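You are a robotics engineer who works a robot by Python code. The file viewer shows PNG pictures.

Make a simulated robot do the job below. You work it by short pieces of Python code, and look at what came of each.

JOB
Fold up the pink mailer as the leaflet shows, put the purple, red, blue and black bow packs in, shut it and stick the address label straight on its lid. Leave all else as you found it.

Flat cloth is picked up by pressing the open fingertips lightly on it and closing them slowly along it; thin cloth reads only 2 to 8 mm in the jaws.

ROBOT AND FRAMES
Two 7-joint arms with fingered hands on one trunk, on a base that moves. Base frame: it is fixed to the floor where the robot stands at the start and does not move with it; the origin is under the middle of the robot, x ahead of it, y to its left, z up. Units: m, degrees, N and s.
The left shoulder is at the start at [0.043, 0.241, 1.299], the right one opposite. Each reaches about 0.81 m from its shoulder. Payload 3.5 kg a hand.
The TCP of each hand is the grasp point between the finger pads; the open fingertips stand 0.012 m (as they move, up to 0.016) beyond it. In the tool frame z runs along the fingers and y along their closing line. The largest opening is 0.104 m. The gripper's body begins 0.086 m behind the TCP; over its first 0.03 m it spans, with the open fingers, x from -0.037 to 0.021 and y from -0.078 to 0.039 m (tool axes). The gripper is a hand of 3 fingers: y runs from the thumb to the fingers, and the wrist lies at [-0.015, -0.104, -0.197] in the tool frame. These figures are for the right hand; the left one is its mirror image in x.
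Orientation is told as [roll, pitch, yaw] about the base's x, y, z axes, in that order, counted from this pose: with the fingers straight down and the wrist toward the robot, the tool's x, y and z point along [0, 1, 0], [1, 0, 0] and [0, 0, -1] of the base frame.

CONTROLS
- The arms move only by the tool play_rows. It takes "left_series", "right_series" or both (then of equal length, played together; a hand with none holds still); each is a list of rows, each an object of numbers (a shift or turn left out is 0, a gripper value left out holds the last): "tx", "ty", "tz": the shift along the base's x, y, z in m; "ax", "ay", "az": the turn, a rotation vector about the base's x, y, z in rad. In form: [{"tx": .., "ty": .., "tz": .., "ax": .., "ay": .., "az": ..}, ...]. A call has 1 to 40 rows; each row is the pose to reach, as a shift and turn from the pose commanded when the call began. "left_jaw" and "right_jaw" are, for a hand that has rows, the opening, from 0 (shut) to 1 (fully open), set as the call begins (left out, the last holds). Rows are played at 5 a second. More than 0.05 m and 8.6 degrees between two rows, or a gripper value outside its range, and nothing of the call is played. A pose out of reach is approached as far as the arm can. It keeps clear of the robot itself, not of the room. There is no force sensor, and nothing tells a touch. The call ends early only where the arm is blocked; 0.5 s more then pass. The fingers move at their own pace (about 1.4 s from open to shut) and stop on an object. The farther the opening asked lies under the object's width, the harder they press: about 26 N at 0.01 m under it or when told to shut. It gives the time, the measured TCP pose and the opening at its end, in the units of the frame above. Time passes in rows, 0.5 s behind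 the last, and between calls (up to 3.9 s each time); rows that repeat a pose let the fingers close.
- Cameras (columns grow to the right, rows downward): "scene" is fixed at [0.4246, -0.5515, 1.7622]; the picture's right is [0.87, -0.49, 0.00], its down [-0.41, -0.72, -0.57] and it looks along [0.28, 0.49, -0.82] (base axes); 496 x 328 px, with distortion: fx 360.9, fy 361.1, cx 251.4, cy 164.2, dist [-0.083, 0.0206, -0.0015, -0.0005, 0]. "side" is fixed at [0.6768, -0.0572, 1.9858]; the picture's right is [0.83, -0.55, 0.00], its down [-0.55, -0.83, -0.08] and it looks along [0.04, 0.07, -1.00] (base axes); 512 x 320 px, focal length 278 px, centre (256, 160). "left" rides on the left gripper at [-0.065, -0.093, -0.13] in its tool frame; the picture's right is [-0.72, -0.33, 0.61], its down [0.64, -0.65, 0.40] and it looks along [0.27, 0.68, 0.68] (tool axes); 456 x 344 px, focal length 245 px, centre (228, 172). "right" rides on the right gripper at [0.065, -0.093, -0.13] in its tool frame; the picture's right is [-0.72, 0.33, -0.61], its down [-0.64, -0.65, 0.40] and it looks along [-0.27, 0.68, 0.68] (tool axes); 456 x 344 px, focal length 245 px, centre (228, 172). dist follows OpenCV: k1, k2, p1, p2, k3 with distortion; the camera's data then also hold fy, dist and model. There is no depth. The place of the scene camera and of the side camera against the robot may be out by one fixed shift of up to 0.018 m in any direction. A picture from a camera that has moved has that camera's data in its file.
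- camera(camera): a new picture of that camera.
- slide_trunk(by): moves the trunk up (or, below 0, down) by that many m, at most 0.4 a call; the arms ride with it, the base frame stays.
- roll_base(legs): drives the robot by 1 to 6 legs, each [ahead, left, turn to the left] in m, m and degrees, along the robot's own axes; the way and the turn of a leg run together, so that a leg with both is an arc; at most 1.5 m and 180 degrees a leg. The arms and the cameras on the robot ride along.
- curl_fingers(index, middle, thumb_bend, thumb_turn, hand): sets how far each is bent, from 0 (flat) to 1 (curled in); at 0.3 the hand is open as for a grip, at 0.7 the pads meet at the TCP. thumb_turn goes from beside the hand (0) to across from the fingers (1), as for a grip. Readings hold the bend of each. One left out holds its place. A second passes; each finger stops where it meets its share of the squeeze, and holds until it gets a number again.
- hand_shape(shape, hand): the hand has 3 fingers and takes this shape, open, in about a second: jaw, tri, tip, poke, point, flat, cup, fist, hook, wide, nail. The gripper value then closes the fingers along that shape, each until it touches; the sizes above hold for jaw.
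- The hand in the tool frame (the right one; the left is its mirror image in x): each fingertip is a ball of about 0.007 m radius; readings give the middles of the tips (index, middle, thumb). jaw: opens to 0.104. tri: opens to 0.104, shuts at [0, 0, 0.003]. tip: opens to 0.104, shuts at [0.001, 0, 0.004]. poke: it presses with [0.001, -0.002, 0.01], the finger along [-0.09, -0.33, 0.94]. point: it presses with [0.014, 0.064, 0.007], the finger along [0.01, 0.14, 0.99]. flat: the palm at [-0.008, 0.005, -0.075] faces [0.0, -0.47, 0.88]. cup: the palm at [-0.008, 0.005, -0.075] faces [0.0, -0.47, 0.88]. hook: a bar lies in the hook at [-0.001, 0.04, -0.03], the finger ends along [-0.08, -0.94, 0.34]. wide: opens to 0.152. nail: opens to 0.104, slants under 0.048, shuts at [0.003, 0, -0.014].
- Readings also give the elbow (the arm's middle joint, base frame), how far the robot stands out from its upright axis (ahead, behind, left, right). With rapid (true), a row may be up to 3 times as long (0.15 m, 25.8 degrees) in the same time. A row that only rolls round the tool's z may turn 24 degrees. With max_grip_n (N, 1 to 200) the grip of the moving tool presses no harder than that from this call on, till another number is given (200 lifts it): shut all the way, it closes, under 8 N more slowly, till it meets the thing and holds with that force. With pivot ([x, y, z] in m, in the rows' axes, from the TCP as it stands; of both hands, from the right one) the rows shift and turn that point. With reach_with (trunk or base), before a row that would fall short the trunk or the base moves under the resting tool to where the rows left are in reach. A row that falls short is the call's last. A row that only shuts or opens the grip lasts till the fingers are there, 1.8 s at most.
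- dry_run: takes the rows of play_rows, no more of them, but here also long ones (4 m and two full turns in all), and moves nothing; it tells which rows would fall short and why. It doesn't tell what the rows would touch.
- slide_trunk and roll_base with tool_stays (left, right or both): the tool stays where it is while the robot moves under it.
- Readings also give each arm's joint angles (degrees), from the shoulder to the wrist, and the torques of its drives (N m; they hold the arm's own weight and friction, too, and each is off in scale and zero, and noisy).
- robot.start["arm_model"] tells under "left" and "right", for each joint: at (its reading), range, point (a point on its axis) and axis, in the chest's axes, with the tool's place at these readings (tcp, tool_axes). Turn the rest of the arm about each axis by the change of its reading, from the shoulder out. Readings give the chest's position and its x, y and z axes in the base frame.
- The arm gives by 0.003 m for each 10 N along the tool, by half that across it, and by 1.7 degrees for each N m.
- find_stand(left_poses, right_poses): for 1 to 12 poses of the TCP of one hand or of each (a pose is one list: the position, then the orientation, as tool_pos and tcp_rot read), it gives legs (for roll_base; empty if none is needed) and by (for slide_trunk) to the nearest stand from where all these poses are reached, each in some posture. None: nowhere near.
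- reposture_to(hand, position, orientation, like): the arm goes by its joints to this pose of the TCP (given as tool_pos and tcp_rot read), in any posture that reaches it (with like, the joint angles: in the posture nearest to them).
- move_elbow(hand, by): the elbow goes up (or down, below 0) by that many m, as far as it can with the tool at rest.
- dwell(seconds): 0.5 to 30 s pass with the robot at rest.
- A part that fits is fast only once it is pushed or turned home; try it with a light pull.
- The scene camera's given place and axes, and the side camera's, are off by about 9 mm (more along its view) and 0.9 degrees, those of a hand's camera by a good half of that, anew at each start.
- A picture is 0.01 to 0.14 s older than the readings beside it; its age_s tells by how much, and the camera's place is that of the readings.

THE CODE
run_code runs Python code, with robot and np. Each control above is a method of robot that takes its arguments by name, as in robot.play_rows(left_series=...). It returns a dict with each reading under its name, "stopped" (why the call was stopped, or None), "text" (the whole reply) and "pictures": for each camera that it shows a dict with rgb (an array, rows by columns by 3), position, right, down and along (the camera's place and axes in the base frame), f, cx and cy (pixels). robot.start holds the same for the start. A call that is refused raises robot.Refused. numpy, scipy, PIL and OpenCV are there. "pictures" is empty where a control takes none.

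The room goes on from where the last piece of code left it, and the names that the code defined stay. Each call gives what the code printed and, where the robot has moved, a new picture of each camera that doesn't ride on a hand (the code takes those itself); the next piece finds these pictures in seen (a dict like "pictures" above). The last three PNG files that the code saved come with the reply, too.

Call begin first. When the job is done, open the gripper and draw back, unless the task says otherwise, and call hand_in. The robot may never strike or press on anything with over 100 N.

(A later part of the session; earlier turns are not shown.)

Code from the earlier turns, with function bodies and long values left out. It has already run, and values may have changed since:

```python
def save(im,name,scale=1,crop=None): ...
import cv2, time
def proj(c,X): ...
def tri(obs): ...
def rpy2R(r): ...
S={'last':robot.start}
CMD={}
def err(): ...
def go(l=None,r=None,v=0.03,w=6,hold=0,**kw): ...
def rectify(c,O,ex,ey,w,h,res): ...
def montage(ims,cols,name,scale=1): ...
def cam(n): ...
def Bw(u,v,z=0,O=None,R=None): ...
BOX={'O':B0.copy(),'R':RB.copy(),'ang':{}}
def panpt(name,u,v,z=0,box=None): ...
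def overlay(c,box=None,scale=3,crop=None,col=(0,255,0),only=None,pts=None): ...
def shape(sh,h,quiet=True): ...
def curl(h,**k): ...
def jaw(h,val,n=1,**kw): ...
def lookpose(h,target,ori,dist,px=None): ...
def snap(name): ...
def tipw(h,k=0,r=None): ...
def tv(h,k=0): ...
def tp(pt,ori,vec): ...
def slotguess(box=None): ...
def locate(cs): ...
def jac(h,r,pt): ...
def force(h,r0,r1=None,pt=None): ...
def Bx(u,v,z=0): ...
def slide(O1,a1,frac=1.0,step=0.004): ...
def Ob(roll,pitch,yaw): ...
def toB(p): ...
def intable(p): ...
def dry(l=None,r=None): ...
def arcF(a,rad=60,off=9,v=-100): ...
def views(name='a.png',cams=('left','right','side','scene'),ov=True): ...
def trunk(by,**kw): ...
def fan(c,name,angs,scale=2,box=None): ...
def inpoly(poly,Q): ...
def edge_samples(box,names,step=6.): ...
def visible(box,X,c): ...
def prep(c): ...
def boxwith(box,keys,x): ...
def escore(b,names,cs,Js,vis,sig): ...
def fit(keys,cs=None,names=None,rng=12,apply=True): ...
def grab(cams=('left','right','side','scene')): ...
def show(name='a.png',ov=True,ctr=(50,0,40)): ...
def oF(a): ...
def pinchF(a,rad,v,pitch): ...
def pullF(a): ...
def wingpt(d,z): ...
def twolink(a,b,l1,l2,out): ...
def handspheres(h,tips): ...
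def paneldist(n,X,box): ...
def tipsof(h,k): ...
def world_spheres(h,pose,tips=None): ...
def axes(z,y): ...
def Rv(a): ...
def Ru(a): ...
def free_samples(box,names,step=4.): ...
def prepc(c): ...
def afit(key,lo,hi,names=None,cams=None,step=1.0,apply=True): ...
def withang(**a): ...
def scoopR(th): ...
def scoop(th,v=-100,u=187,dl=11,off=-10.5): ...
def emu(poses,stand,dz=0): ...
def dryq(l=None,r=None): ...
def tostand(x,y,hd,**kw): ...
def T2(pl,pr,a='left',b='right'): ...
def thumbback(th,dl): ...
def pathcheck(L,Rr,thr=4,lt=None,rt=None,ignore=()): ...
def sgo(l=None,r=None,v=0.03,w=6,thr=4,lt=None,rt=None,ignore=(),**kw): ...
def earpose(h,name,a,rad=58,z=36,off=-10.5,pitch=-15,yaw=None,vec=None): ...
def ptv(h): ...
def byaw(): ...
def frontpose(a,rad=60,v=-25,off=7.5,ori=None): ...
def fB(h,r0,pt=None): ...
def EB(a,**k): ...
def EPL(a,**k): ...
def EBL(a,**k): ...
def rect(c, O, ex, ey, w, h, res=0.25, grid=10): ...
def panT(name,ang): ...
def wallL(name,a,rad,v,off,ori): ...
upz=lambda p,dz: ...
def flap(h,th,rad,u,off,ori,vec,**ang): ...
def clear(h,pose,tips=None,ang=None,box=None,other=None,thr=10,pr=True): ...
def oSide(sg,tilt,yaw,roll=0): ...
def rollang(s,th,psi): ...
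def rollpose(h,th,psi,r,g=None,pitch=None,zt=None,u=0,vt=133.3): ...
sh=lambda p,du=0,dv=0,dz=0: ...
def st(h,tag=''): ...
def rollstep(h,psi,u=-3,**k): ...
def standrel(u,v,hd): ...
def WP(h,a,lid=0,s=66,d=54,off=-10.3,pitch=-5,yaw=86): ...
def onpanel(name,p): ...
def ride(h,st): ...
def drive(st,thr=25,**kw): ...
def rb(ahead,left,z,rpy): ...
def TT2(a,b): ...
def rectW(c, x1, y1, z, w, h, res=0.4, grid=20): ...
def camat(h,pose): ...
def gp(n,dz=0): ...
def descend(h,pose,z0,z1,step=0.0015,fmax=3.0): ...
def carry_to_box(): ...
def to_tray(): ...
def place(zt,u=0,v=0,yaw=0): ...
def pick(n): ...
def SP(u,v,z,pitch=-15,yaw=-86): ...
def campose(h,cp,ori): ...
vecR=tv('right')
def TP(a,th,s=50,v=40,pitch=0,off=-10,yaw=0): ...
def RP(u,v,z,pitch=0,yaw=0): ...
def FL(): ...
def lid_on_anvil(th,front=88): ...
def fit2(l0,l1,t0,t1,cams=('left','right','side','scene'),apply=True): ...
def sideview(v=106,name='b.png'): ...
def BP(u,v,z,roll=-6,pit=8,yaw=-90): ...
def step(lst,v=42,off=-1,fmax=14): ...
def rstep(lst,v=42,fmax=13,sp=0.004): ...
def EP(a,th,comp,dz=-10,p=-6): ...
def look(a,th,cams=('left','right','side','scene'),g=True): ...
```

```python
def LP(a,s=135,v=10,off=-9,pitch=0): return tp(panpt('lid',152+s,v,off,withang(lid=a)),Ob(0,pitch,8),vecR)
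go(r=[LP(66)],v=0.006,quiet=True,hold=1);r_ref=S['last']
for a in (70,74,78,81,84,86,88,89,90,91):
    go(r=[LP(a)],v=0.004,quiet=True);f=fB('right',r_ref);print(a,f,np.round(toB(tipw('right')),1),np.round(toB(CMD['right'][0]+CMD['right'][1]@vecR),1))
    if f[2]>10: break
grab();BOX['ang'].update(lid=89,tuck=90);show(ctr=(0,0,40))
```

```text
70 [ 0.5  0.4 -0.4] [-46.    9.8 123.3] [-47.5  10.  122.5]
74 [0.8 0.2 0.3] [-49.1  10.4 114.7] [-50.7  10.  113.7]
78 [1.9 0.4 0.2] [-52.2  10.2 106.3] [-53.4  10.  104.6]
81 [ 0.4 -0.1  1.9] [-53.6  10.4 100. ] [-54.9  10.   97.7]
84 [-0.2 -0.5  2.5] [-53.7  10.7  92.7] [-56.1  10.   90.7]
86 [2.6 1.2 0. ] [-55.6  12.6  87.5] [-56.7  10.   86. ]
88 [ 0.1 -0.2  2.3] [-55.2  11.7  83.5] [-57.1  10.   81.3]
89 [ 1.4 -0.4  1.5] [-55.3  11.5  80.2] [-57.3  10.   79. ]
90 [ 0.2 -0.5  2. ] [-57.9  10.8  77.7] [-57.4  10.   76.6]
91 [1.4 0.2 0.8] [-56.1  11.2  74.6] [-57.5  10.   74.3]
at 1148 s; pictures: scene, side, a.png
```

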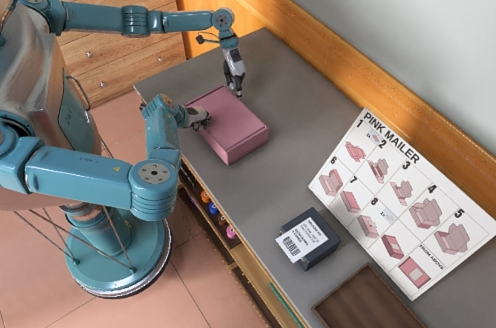

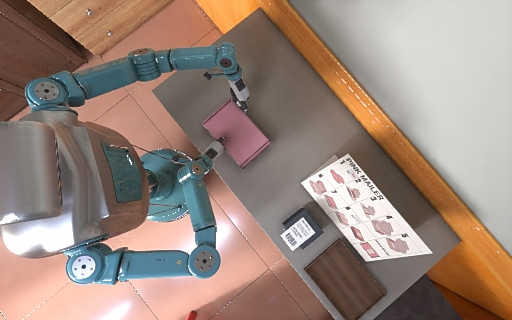

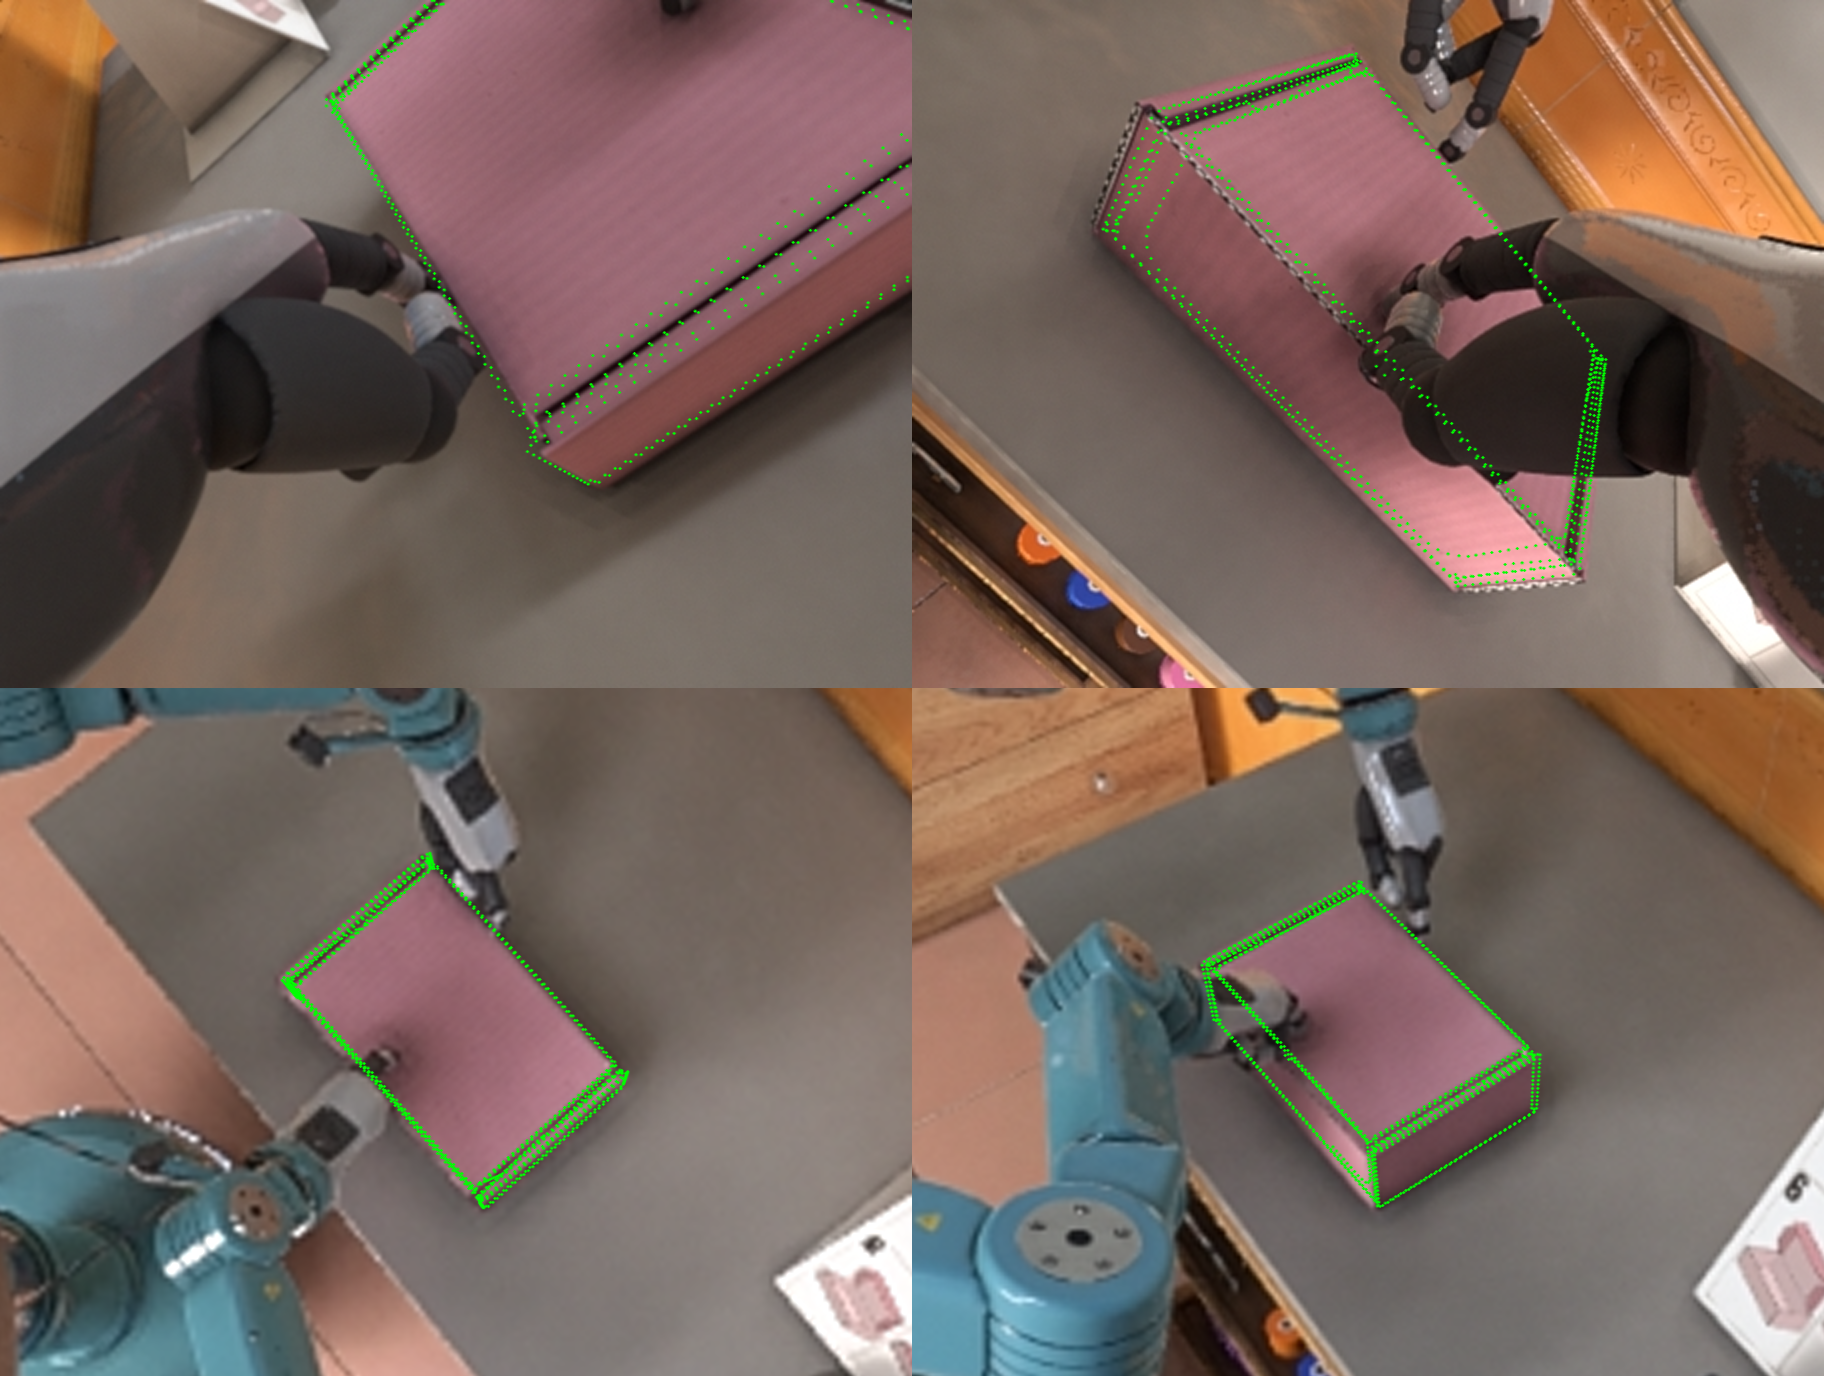

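```python
for a in (92,93,94):
    go(r=[LP(a)],v=0.003,quiet=True);f=fB('right',r_ref);print(a,f,np.round(toB(tipw('right')),1),np.round(toB(CMD['right'][0]+CMD['right'][1]@vecR),1))
    if f[2]>5: break
go(r=[LP(90),LP(86)],v=0.003,quiet=True)
go(l=[BP(100,45,60),BP(108,60,110)],r=[RP(-60,10,110,0,8),RP(-110,0,130,-5,8)],v=0.012,quiet=True)
r=robot.dwell(seconds=3);S['last']=r
grab();fit(['u','v','yaw','lid'],rng=4);show(ctr=(0,0,40),ov=False)
```

```text
92 [ 1.3 -0.1  0.7] [-57.3  11.8  73.1] [-57.5  10.   71.9]
93 [ 0.5 -0.6  3.8] [-57.2   9.9  72.7] [-57.5  10.   69.6]
94 [-3.1 -1.1  9.4] [-55.9   9.4  72.8] [-57.4  10.   67.2]
fit [0.73   0.1677 0.8042] 7.8 {'front': 90.0, 'back': 91.0, 'feR': 93.0, 'beR': 92.0, 'feL': 90.0, 'beL': 90.0, 'sideL': 90.0, 'stripL': 90.0, 'inL': 90.0, 'sideR': 90.0, 'stripR': 90.0, 'inR': 90.0, 'wingR': 89.0, 'lid': 89.8, 'wingL': 91.0, 'tuck': 90.0}
at 1157 s; pictures: scene, side, a.png
```

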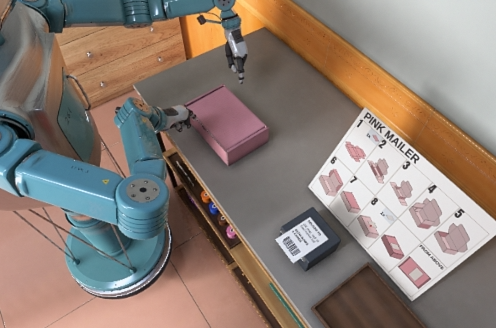

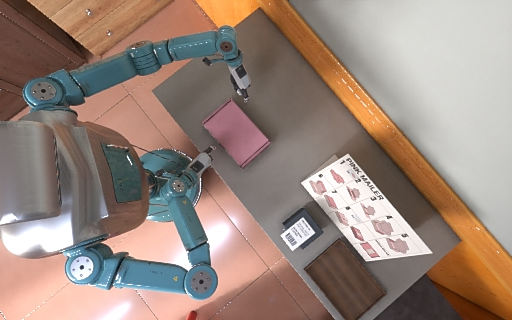

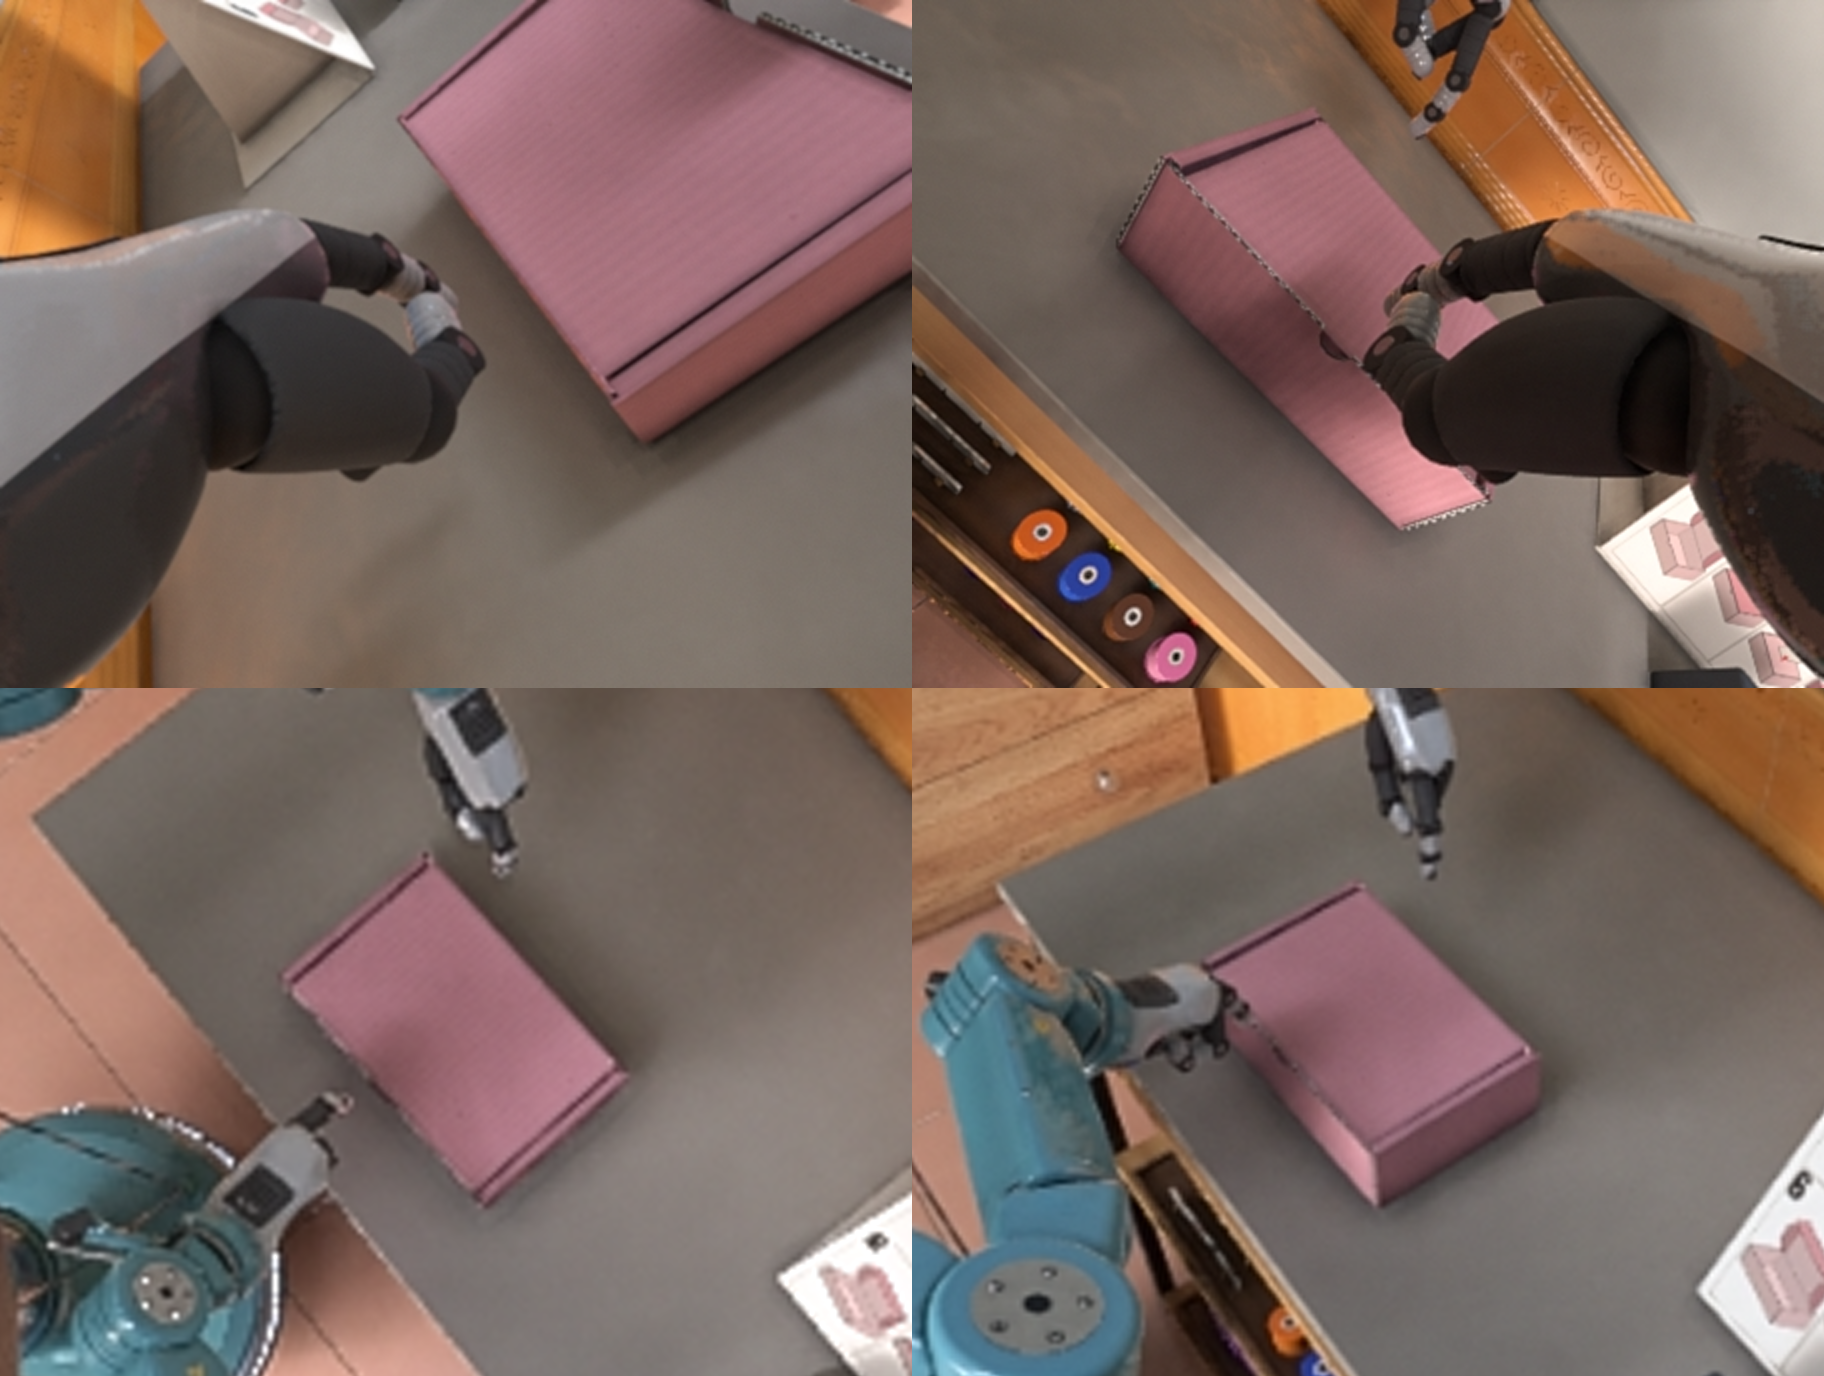

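```python
BOX['ang'].update(lid=90,tuck=90)
sgo(l=[BP(60,200,150,-6,0,-70),rb(0.30,0.40,0.95,[0,0,-30])],r=[RP(-110,-60,170,0,0),rb(0.44,-0.22,0.99,[0,0,0])],v=0.03,thr=12)
shape('jaw','right')
go(r=[CMD['right']],rj=0.5,max_grip_n=200,hold=2,quiet=True)
stL=(0.10,-0.16,5.8)
drive(stL,thr=15)
LC=np.array([0.71,-0.305,0.88])
p=lookpose('right',LC,[0,0,6],0.25,px=(130,150));print(p[0]);clear('right',p,thr=60);print(dryq(r=[p]))
```

```text
right jaw [0.3, 0.37, 0.32, 0.97] [[0.006, 0.0588, 0.0025], [-0.0112, 0.0501, 0.0035], [0.0006, -0.055, 0.0032]] 0.0939 None
t=1165.6 stopped=None
 left: [0.3574 0.2724 0.9494] [0.2, 0.1, -24.4] gap 0.0961 q [-36.6, 47.1, 52.5, 134.7, 81.2, -75.6, -21.1]
 right: [ 0.56   -0.328   0.9894] [-0.2, 0.3, 5.8] gap 0.0519 q [100.2, 61.0, -98.5, 135.4, 50.6, -76.5, 80.1]
[0.0992, -0.1507, 5.4] [0.1456, -0.1506, 1.2107]
[ 0.6704 -0.3929  0.9553]
   r idxT/DISP:52.0 thbT/DISP:55.9 midT/DISP:57.0
OK
at 1166 s; pictures: scene, side
```

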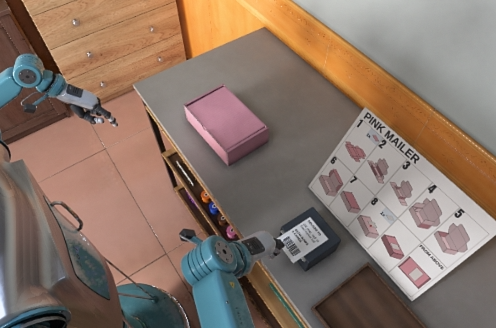

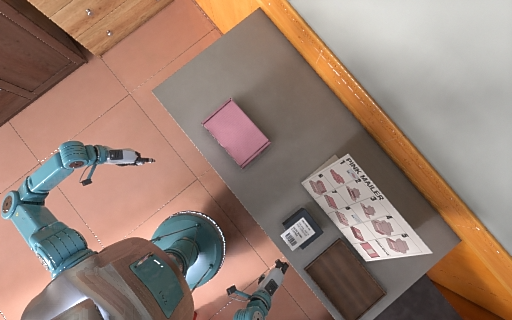

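```python
r=robot.move_elbow(hand='right',by=-0.15);S['last']=r;print(r['right_joint angles'],r['right_elbow'],r['stopped'])
LV=[]
ps=[lookpose('right',LC,[0,0,6],0.23,px=(130,150)),lookpose('right',LC+[-0.04,0,0],[0,-30,6],0.19,px=(130,150)),lookpose('right',LC+[-0.04,0,0],[0,-20,60],0.19,px=(130,150))]
for p in ps:
    print(np.round(p[0],3),np.round(camat('right',p)['position'],3),dryq(r=[p])[:100],end='');clear('right',p,thr=40)
```

```text
[49.2, 49.1, -39.4, 135.5, 40.8, -100.2, 57.4] [0.3629, -0.5877, 1.065] None
[ 0.682 -0.39   0.939] [ 0.582 -0.335  1.069] OK   r idxT/DISP:35.7 thbT/DISP:37.4
[ 0.653 -0.386  0.895] [ 0.501 -0.337  0.961] OK   r idxT/DISP:8.9 midT/DISP:15.9 thbT/DISP:17.5 idx2/DISP:17.9 mid2/DISP:25.7 thb1/DISP:33.5 idx1/DISP:40.0
[ 0.727 -0.364  0.899] [ 0.605 -0.446  0.99 ] OK   r thbT/DISP:2.2 idxT/DISP:7.3 midT/DISP:7.7 thb1/DISP:15.5 idx2/DISP:17.2 mid2/DISP:19.6 thb0/DISP:39.4
at 1167 s; pictures: scene, side
```

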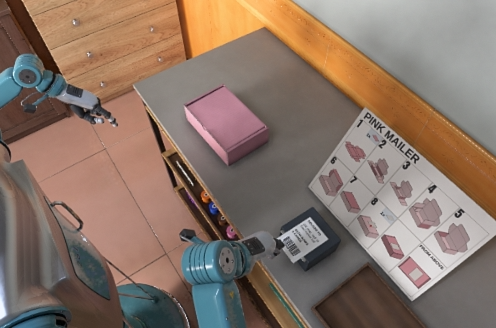

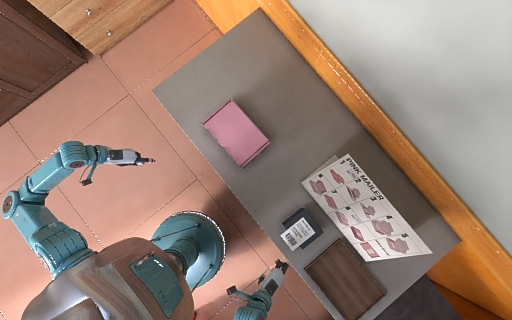

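```python
ps=[lookpose('right',LC,[0,0,6],0.23,px=(130,150)),lookpose('right',LC+[-0.04,0,0],[0,-20,60],0.24,px=(130,150)),lookpose('right',LC+[-0.04,0,0],[0,-45,6],0.24,px=(130,150))]
for p in ps:
    print(np.round(p[0],3),np.round(camat('right',p)['position'],3),dryq(r=[p])[:100],end='');clear('right',p,thr=30)
for p in ps:
    try:
        sgo(r=[p],v=0.025,thr=14,hold=2);LV.append(cam('right'))
    except RuntimeError as e: print(e)
montage([cv2.resize(c['rgb'],None,fx=2,fy=2,interpolation=cv2.INTER_CUBIC) for c in LV],2,'a.png')
```

```text
[ 0.682 -0.39   0.939] [ 0.582 -0.335  1.069] OK   r 
[ 0.71  -0.401  0.928] [ 0.588 -0.483  1.019] OK   r 
[ 0.601 -0.395  0.897] [ 0.438 -0.347  0.923] OK   r
at 1174 s; pictures: scene, side, a.png
```

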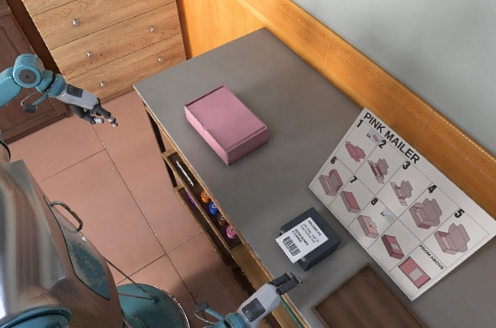

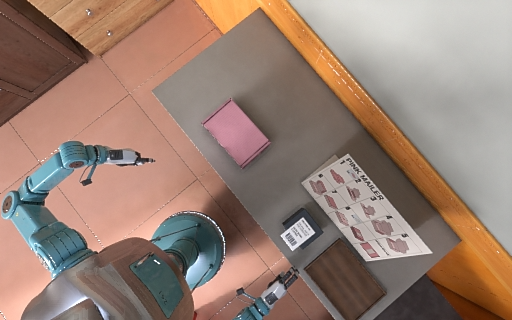

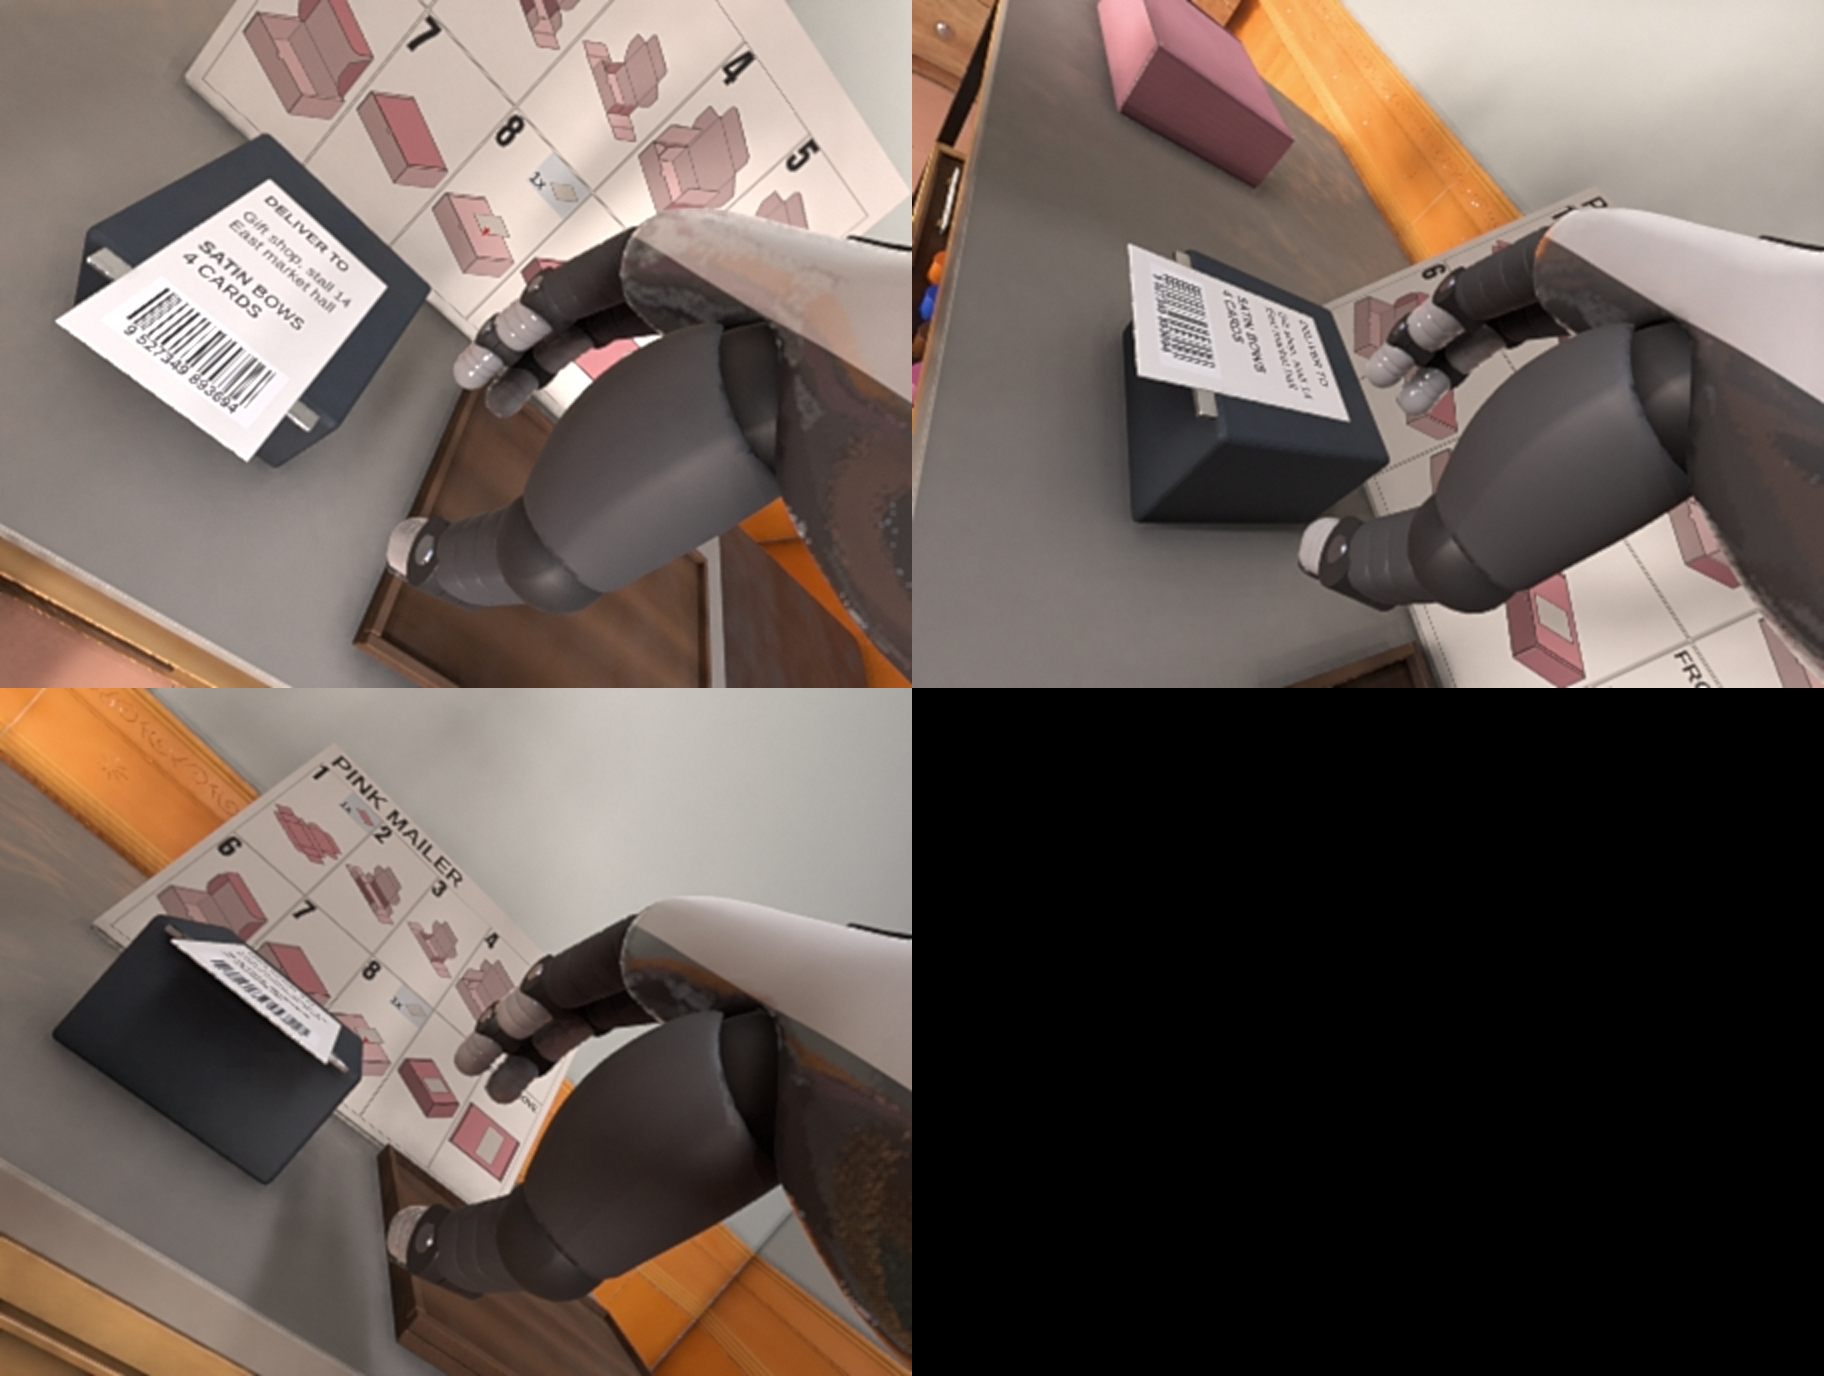

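```python
pts={'FL':[(55,321),(216,244),(172,251)],'FR':[(248,461),(226,375),(327,374)],'BL':[(269,180),(418,308),(245,254)],'BR':[(387,287),(438,421),(341,337)],
'barRf':[(309,432),(287,418),(342,383)],'barLf':[(86,263),(262,252),(166,240)],'dFRbot':[(277,467),(222,521),(266,497)],'dBRtop':[(431,288),(477,460),(362,355)],'dFRtop':[(334,432),(312,446),(358,386)],'dFLtop':[(88,228),(282,250),(160,227)]}
LP3={}
for k,v in pts.items():
    LP3[k]=tri([(c,p[0]/2,p[1]/2) for c,p in zip(LV,v)]);print(k,LP3[k])
```

```text
FL (array([ 0.6511, -0.2706,  0.8756]), [0.0007, 0.0006, 0.0006])
FR (array([ 0.6572, -0.3468,  0.876 ]), [0.0007, 0.0008, 0.0008])
BL (array([ 0.7669, -0.2615,  0.8814]), [0.005, 0.0078, 0.0034])
BR (array([ 0.7715, -0.3383,  0.8768]), [0.0004, 0.0002, 0.0005])
barRf (array([ 0.6839, -0.3562,  0.8719]), [0.0016, 0.0006, 0.0018])
barLf (array([ 0.6746, -0.2572,  0.8731]), [0.0006, 0.0005, 0.0004])
dFRbot (array([ 0.6934, -0.3651,  0.8017]), [0.0012, 0.0007, 0.0007])
dBRtop (array([ 0.7989, -0.3564,  0.8738]), [0.0008, 0.0008, 0.0008])
dFRtop (array([ 0.6932, -0.365 ,  0.8723]), [0.0017, 0.0025, 0.0036])
dFLtop (array([ 0.6857, -0.2471,  0.8734]), [0.0008, 0.0008, 0.0001])
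at 1174 s; pictures: none, as the robot has not moved
```

```python
bl=np.array([0.845,-0.153,0.806]);tl=np.array([0.995,-0.139,1.065]);br=np.array([0.89,-0.569,0.806])
ex=(br-bl)/np.linalg.norm(br-bl);ey=(tl-bl);ey-=ex*(ey@ex);ey/=np.linalg.norm(ey)
tg=bl+ex*0.29+ey*0.08
p=lookpose('right',tg,[0,-25,-8],0.27,px=(170,110));print(np.round(p[0],3),dryq(r=[p])[:200]);clear('right',p,thr=60)
```

```text
[ 0.789 -0.502  0.88 ] OK
   r thbT/TABLE:53.2 cam/DISP:57.1
at 1174 s; pictures: scene, side
```

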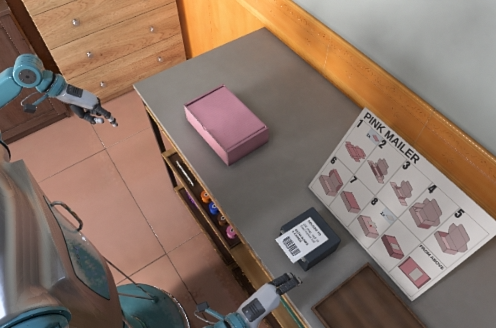

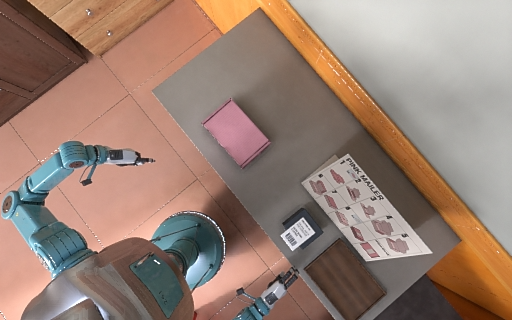

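```python
p=lookpose('right',tg+ex*0.03,[0,-15,-12],0.26,px=(150,120));print(p[0])
sgo(r=[(np.array([0.62,-0.50,0.94]),rpy2R([0,-30,0])),p],v=0.025,thr=20,hold=2)
c=cam('right');LF=c
im=rectify(c,bl+ex*0.20+ey*0.15,ex,-ey,0.23,0.16,0.00022)
montage([cv2.resize(c['rgb'],None,fx=2,fy=2,interpolation=cv2.INTER_CUBIC),np.ascontiguousarray(im)],2,'a.png')
```

```text
[ 0.8084 -0.5342  0.9133]
at 1178 s; pictures: scene, side
```

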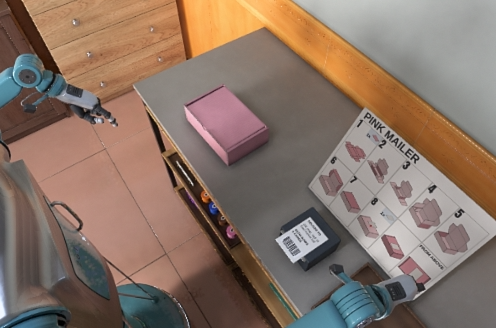

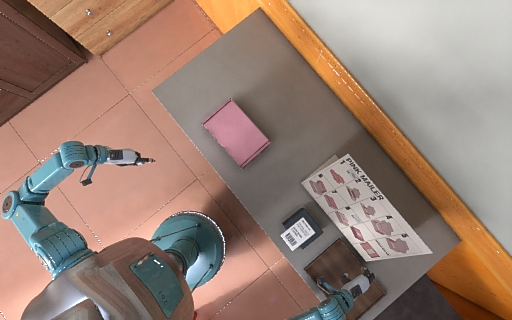

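View /workdir/runs/start0/a.png

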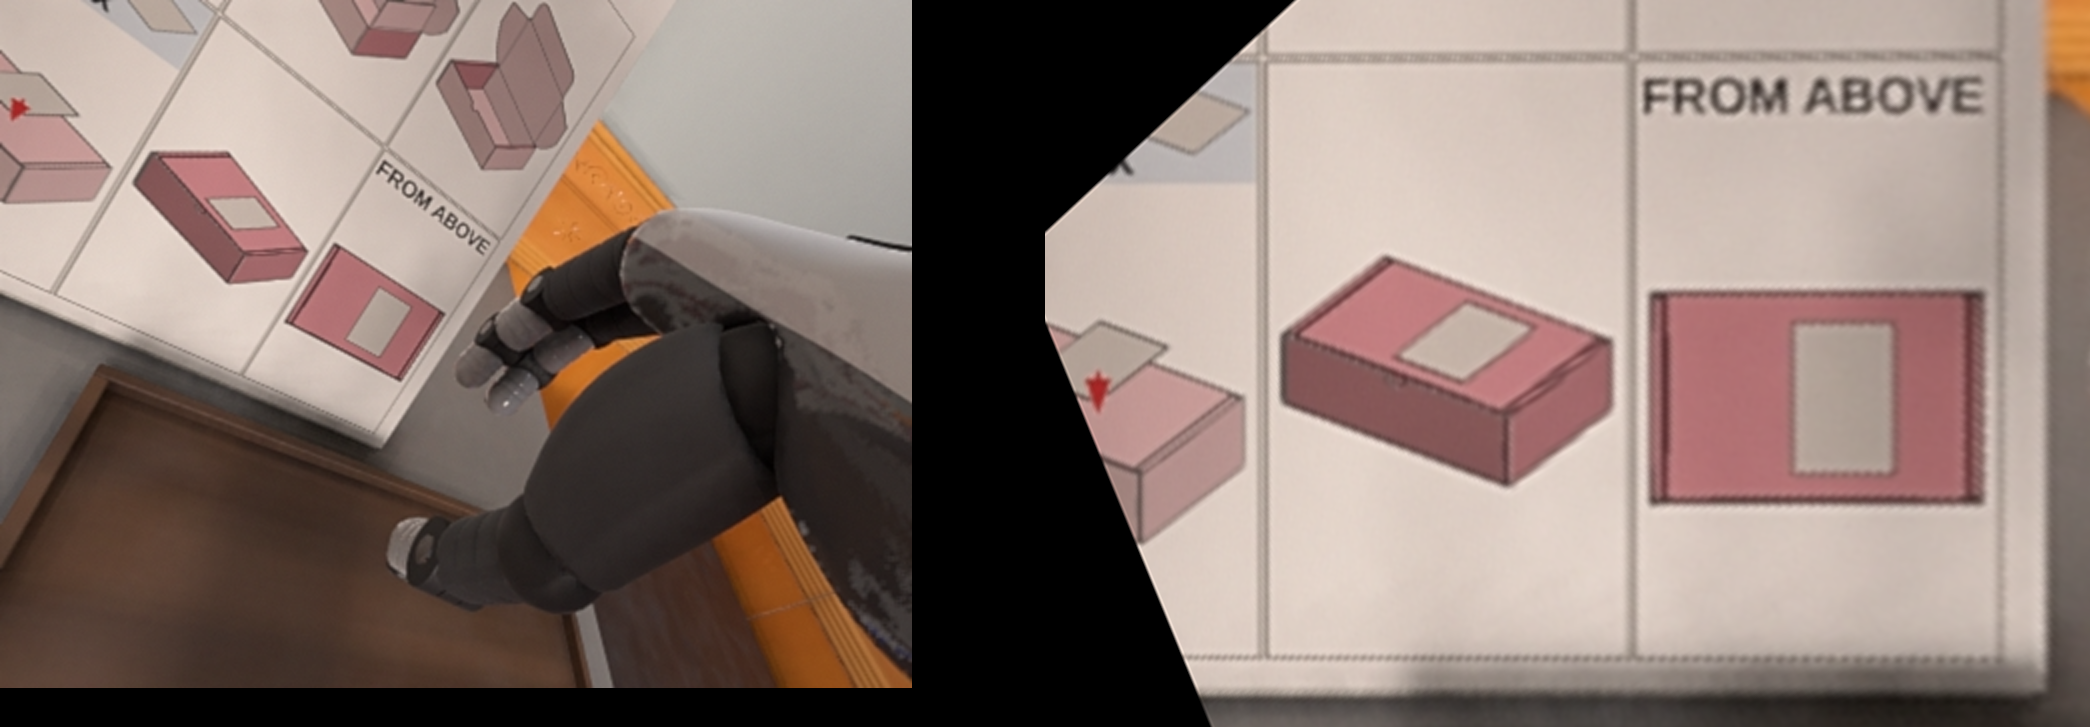

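```python
sgo(r=[(np.array([0.66,-0.50,0.96]),rpy2R([0,-30,0])),(np.array([0.56,-0.40,0.95]),rpy2R([0,-45,4]))],v=0.03,thr=20)
FLc,FRc,BRc=LP3['FL'][0],LP3['FR'][0],LP3['BR'][0]
hdL=np.degrees(np.arctan2(*(BRc-FRc)[[1,0]]));hd2=np.degrees(np.arctan2(FRc[0]-FLc[0],FLc[1]-FRc[1]));print(hdL,hd2)
hdL=4.4;eL=np.array([np.cos(np.radians(hdL)),np.sin(np.radians(hdL)),0]);F0=(FLc+FRc)/2
def GP(d,dz=0,dl=0,pit=-90): 
    return tp(F0+eL*d/1000+np.array([-eL[1],eL[0],0])*dl/1000+[0,0,dz/1000],rpy2R([0,pit,hdL]),np.array([-0.001,-0.0005,0.0035]))
print(GP(12));print(dryq(r=[GP(-70,20,pit=-75),GP(-40),GP(12)]))
clear('right',GP(12),0.3,thr=40)
print(S['last']['right_joint angles'])
```

```text
4.261524407702934 4.566438986063892
(array([ 0.6626, -0.307 ,  0.8763]), array([[-0.0767,  0.    ,  0.9971],
       [ 0.9971,  0.    ,  0.0767],
       [ 0.    ,  1.    , -0.    ]]))
OK
   r thbT/DISP:-14.6 thb1/DISP:-8.5 midT/DISP:-1.2 idxT/DISP:-0.5 idx2/DISP:2.1 mid2/DISP:4.6 idx1/DISP:13.2
[-20.6, 10.8, 9.2, 139.7, 6.8, -30.8, 7.6]
at 1180 s; pictures: scene, side
```

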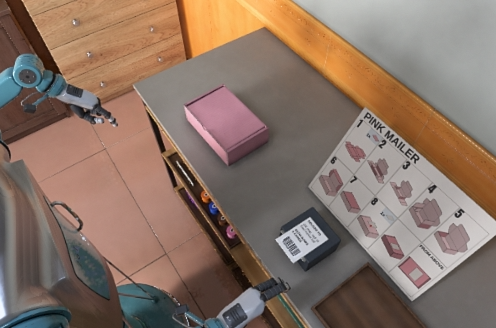

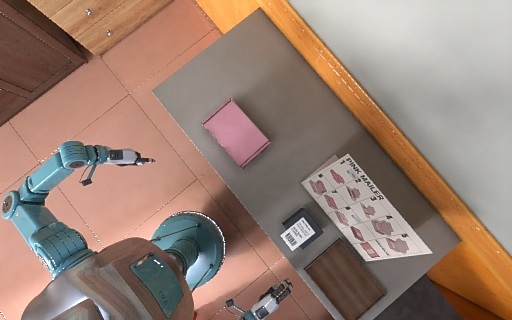

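```python
jaw('right',0.3,2)
sgo(r=[GP(-90,30,pit=-70),GP(-60)],v=0.025,thr=12)
go(r=[GP(-15)],v=0.012,quiet=True,hold=2)
r=S['last'];print(r['right_joint angles'],r['right_elbow'],r['right_fingertips'],r['chest position']);err()
pl=lookpose('left',F0+[0.02,0,0],[0,-35,-70],0.27,px=(330,150));print(pl[0],camat('left',pl)['position'],dryq(l=[pl])[:200]);clear('left',pl,other=(CMD['right'],None),thr=60)
c=cam('right');im=cv2.resize(c['rgb'],None,fx=3,fy=3,interpolation=cv2.INTER_CUBIC)
for k in ('FL','FR','barLf','barRf'):
    q=proj(c,LP3[k][0])[0]*3;cv2.circle(im,(int(q[0]),int(q[1])),4,(0,255,0),1)
for k in range(3):
    q=proj(c,tipw('right',k))[0]*3;cv2.circle(im,(int(q[0]),int(q[1])),4,(255,255,0),1)
save(im,'b.png')
```

```text
right jaw 0.3 [0.58, 0.58, 0.59, 1.0] [[0.0063, 0.0209, 0.0037], [-0.0108, 0.0234, 0.0036], [0.0005, -0.0224, 0.0035]] 0.0296 None
[4.6, 4.4, -11.5, 70.3, 14.2, 60.7, -11.2] [0.2039, -0.4065, 0.9077] [[0.0063, 0.0209, 0.0037], [-0.0108, 0.0234, 0.0036], [0.0005, -0.0224, 0.0035]] [0.1452, -0.1508, 1.212]
 err left [-0.2 -0.1 -0.1] [-0.  -0.   0.1] err right [ 0.7 -1.5  0.3] [0.2 0.  0.2]
[ 0.722  -0.1841  0.9185] [ 0.6094 -0.0647  0.9716] OK
   l idxT/DISP:55.0
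at 1185 s; pictures: scene, side, b.png
```

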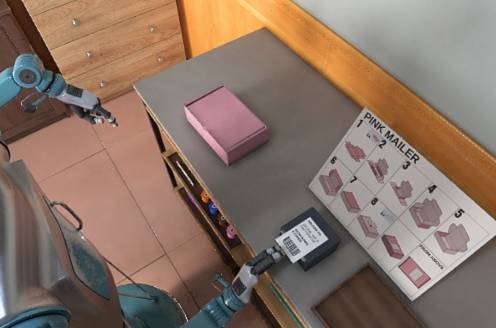

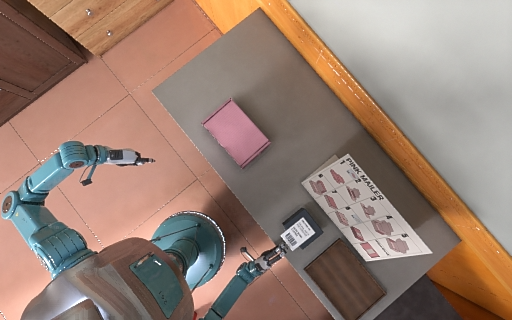

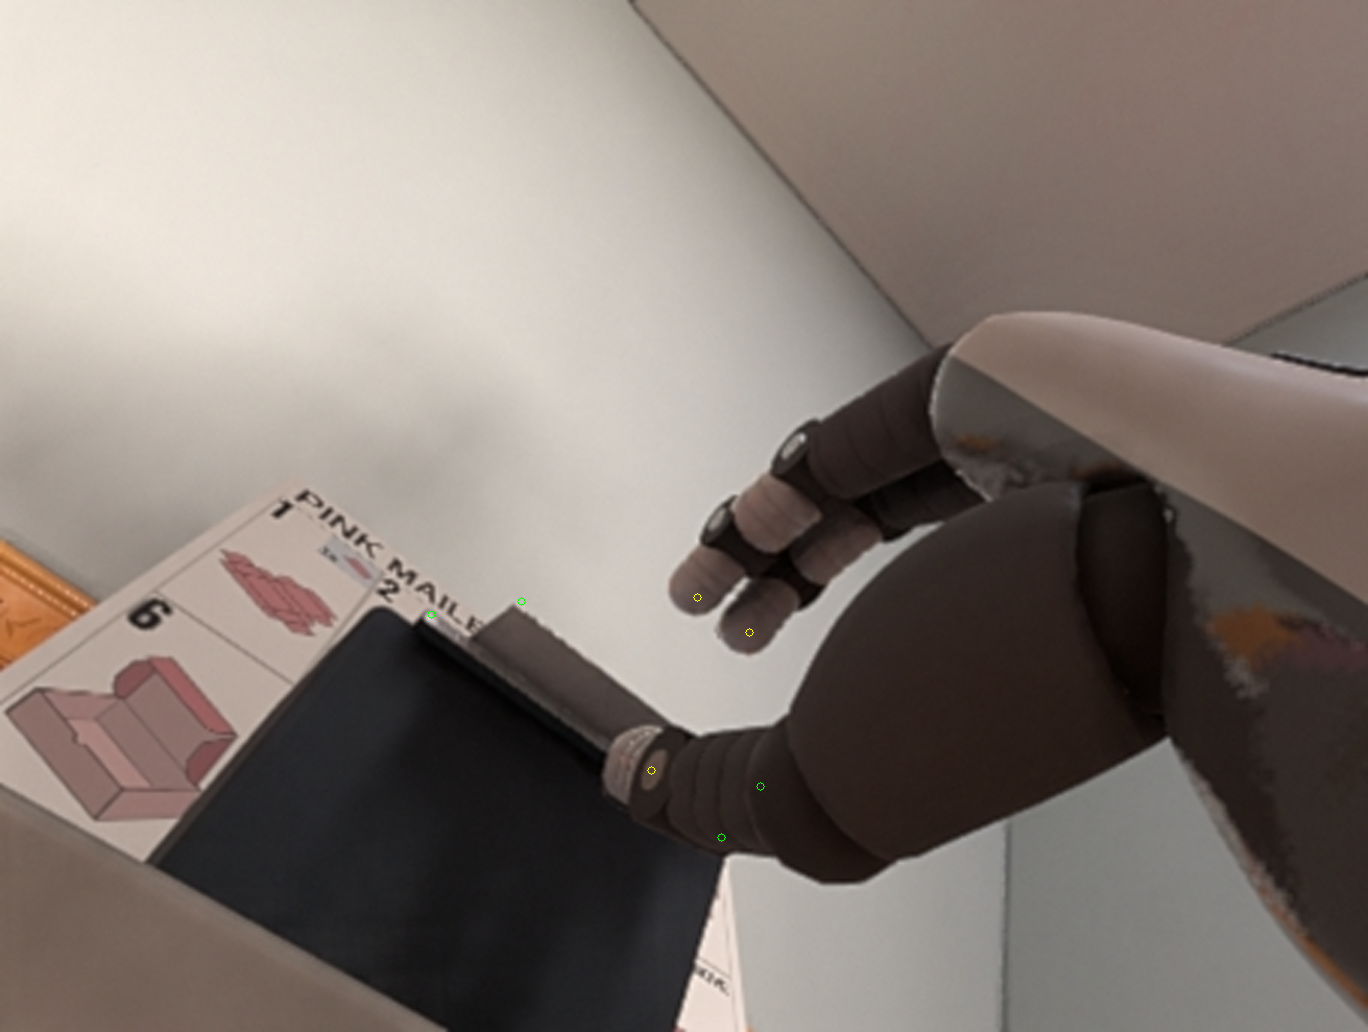

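```python
pl=campose('left',[0.60,-0.10,0.955],[0,-35,-75]);print(pl[0],proj(camat('left',pl),np.array([F0,F0+eL*0.115])));
sgo(l=[(np.array([0.52,0.12,1.0]),rpy2R([0,-15,-45])),(pl[0]+[-0.06,0.03,0.04],pl[1]),pl],v=0.03,thr=20,hold=1)
go(r=[GP(0),GP(11)],v=0.006,quiet=True,hold=2)
grab();r_ref=S['last']
c=S['c']['left'];print(c['position'])
def sideL(c,dl=0,d0=-70,w=200,ztop=50,h=100,res=0.2):
    im=np.ascontiguousarray(rectify(c,F0+eL*(d0+w)/1000+np.array([-eL[1],eL[0],0])*dl/1000+[0,0,ztop/1000],-eL,np.array([0,0,-1.]),w/1000,h/1000,res/1000))
    for i in range(0,w,10):
        cv2.putText(im,str(d0+w-i),(int(i/res)-10,12),0,0.38,(255,255,0),1)
        for j in range(0,h,10): cv2.circle(im,(int(i/res),int(j/res)),1,(0,255,0),-1)
    for j in range(0,h,10): cv2.putText(im,str(ztop-j),(0,int(j/res)+4),0,0.38,(255,255,0),1)
    return im
montage([cv2.resize(c['rgb'],None,fx=2,fy=2,interpolation=cv2.INTER_CUBIC),sideL(c)],2,'b.png')
```

```text
[ 0.7018 -0.2288  0.9019] [[311.3884 160.8139]
 [222.9108 223.285 ]]
[ 0.6042 -0.1008  0.955 ]
at 1193 s; pictures: scene, side, b.png
```

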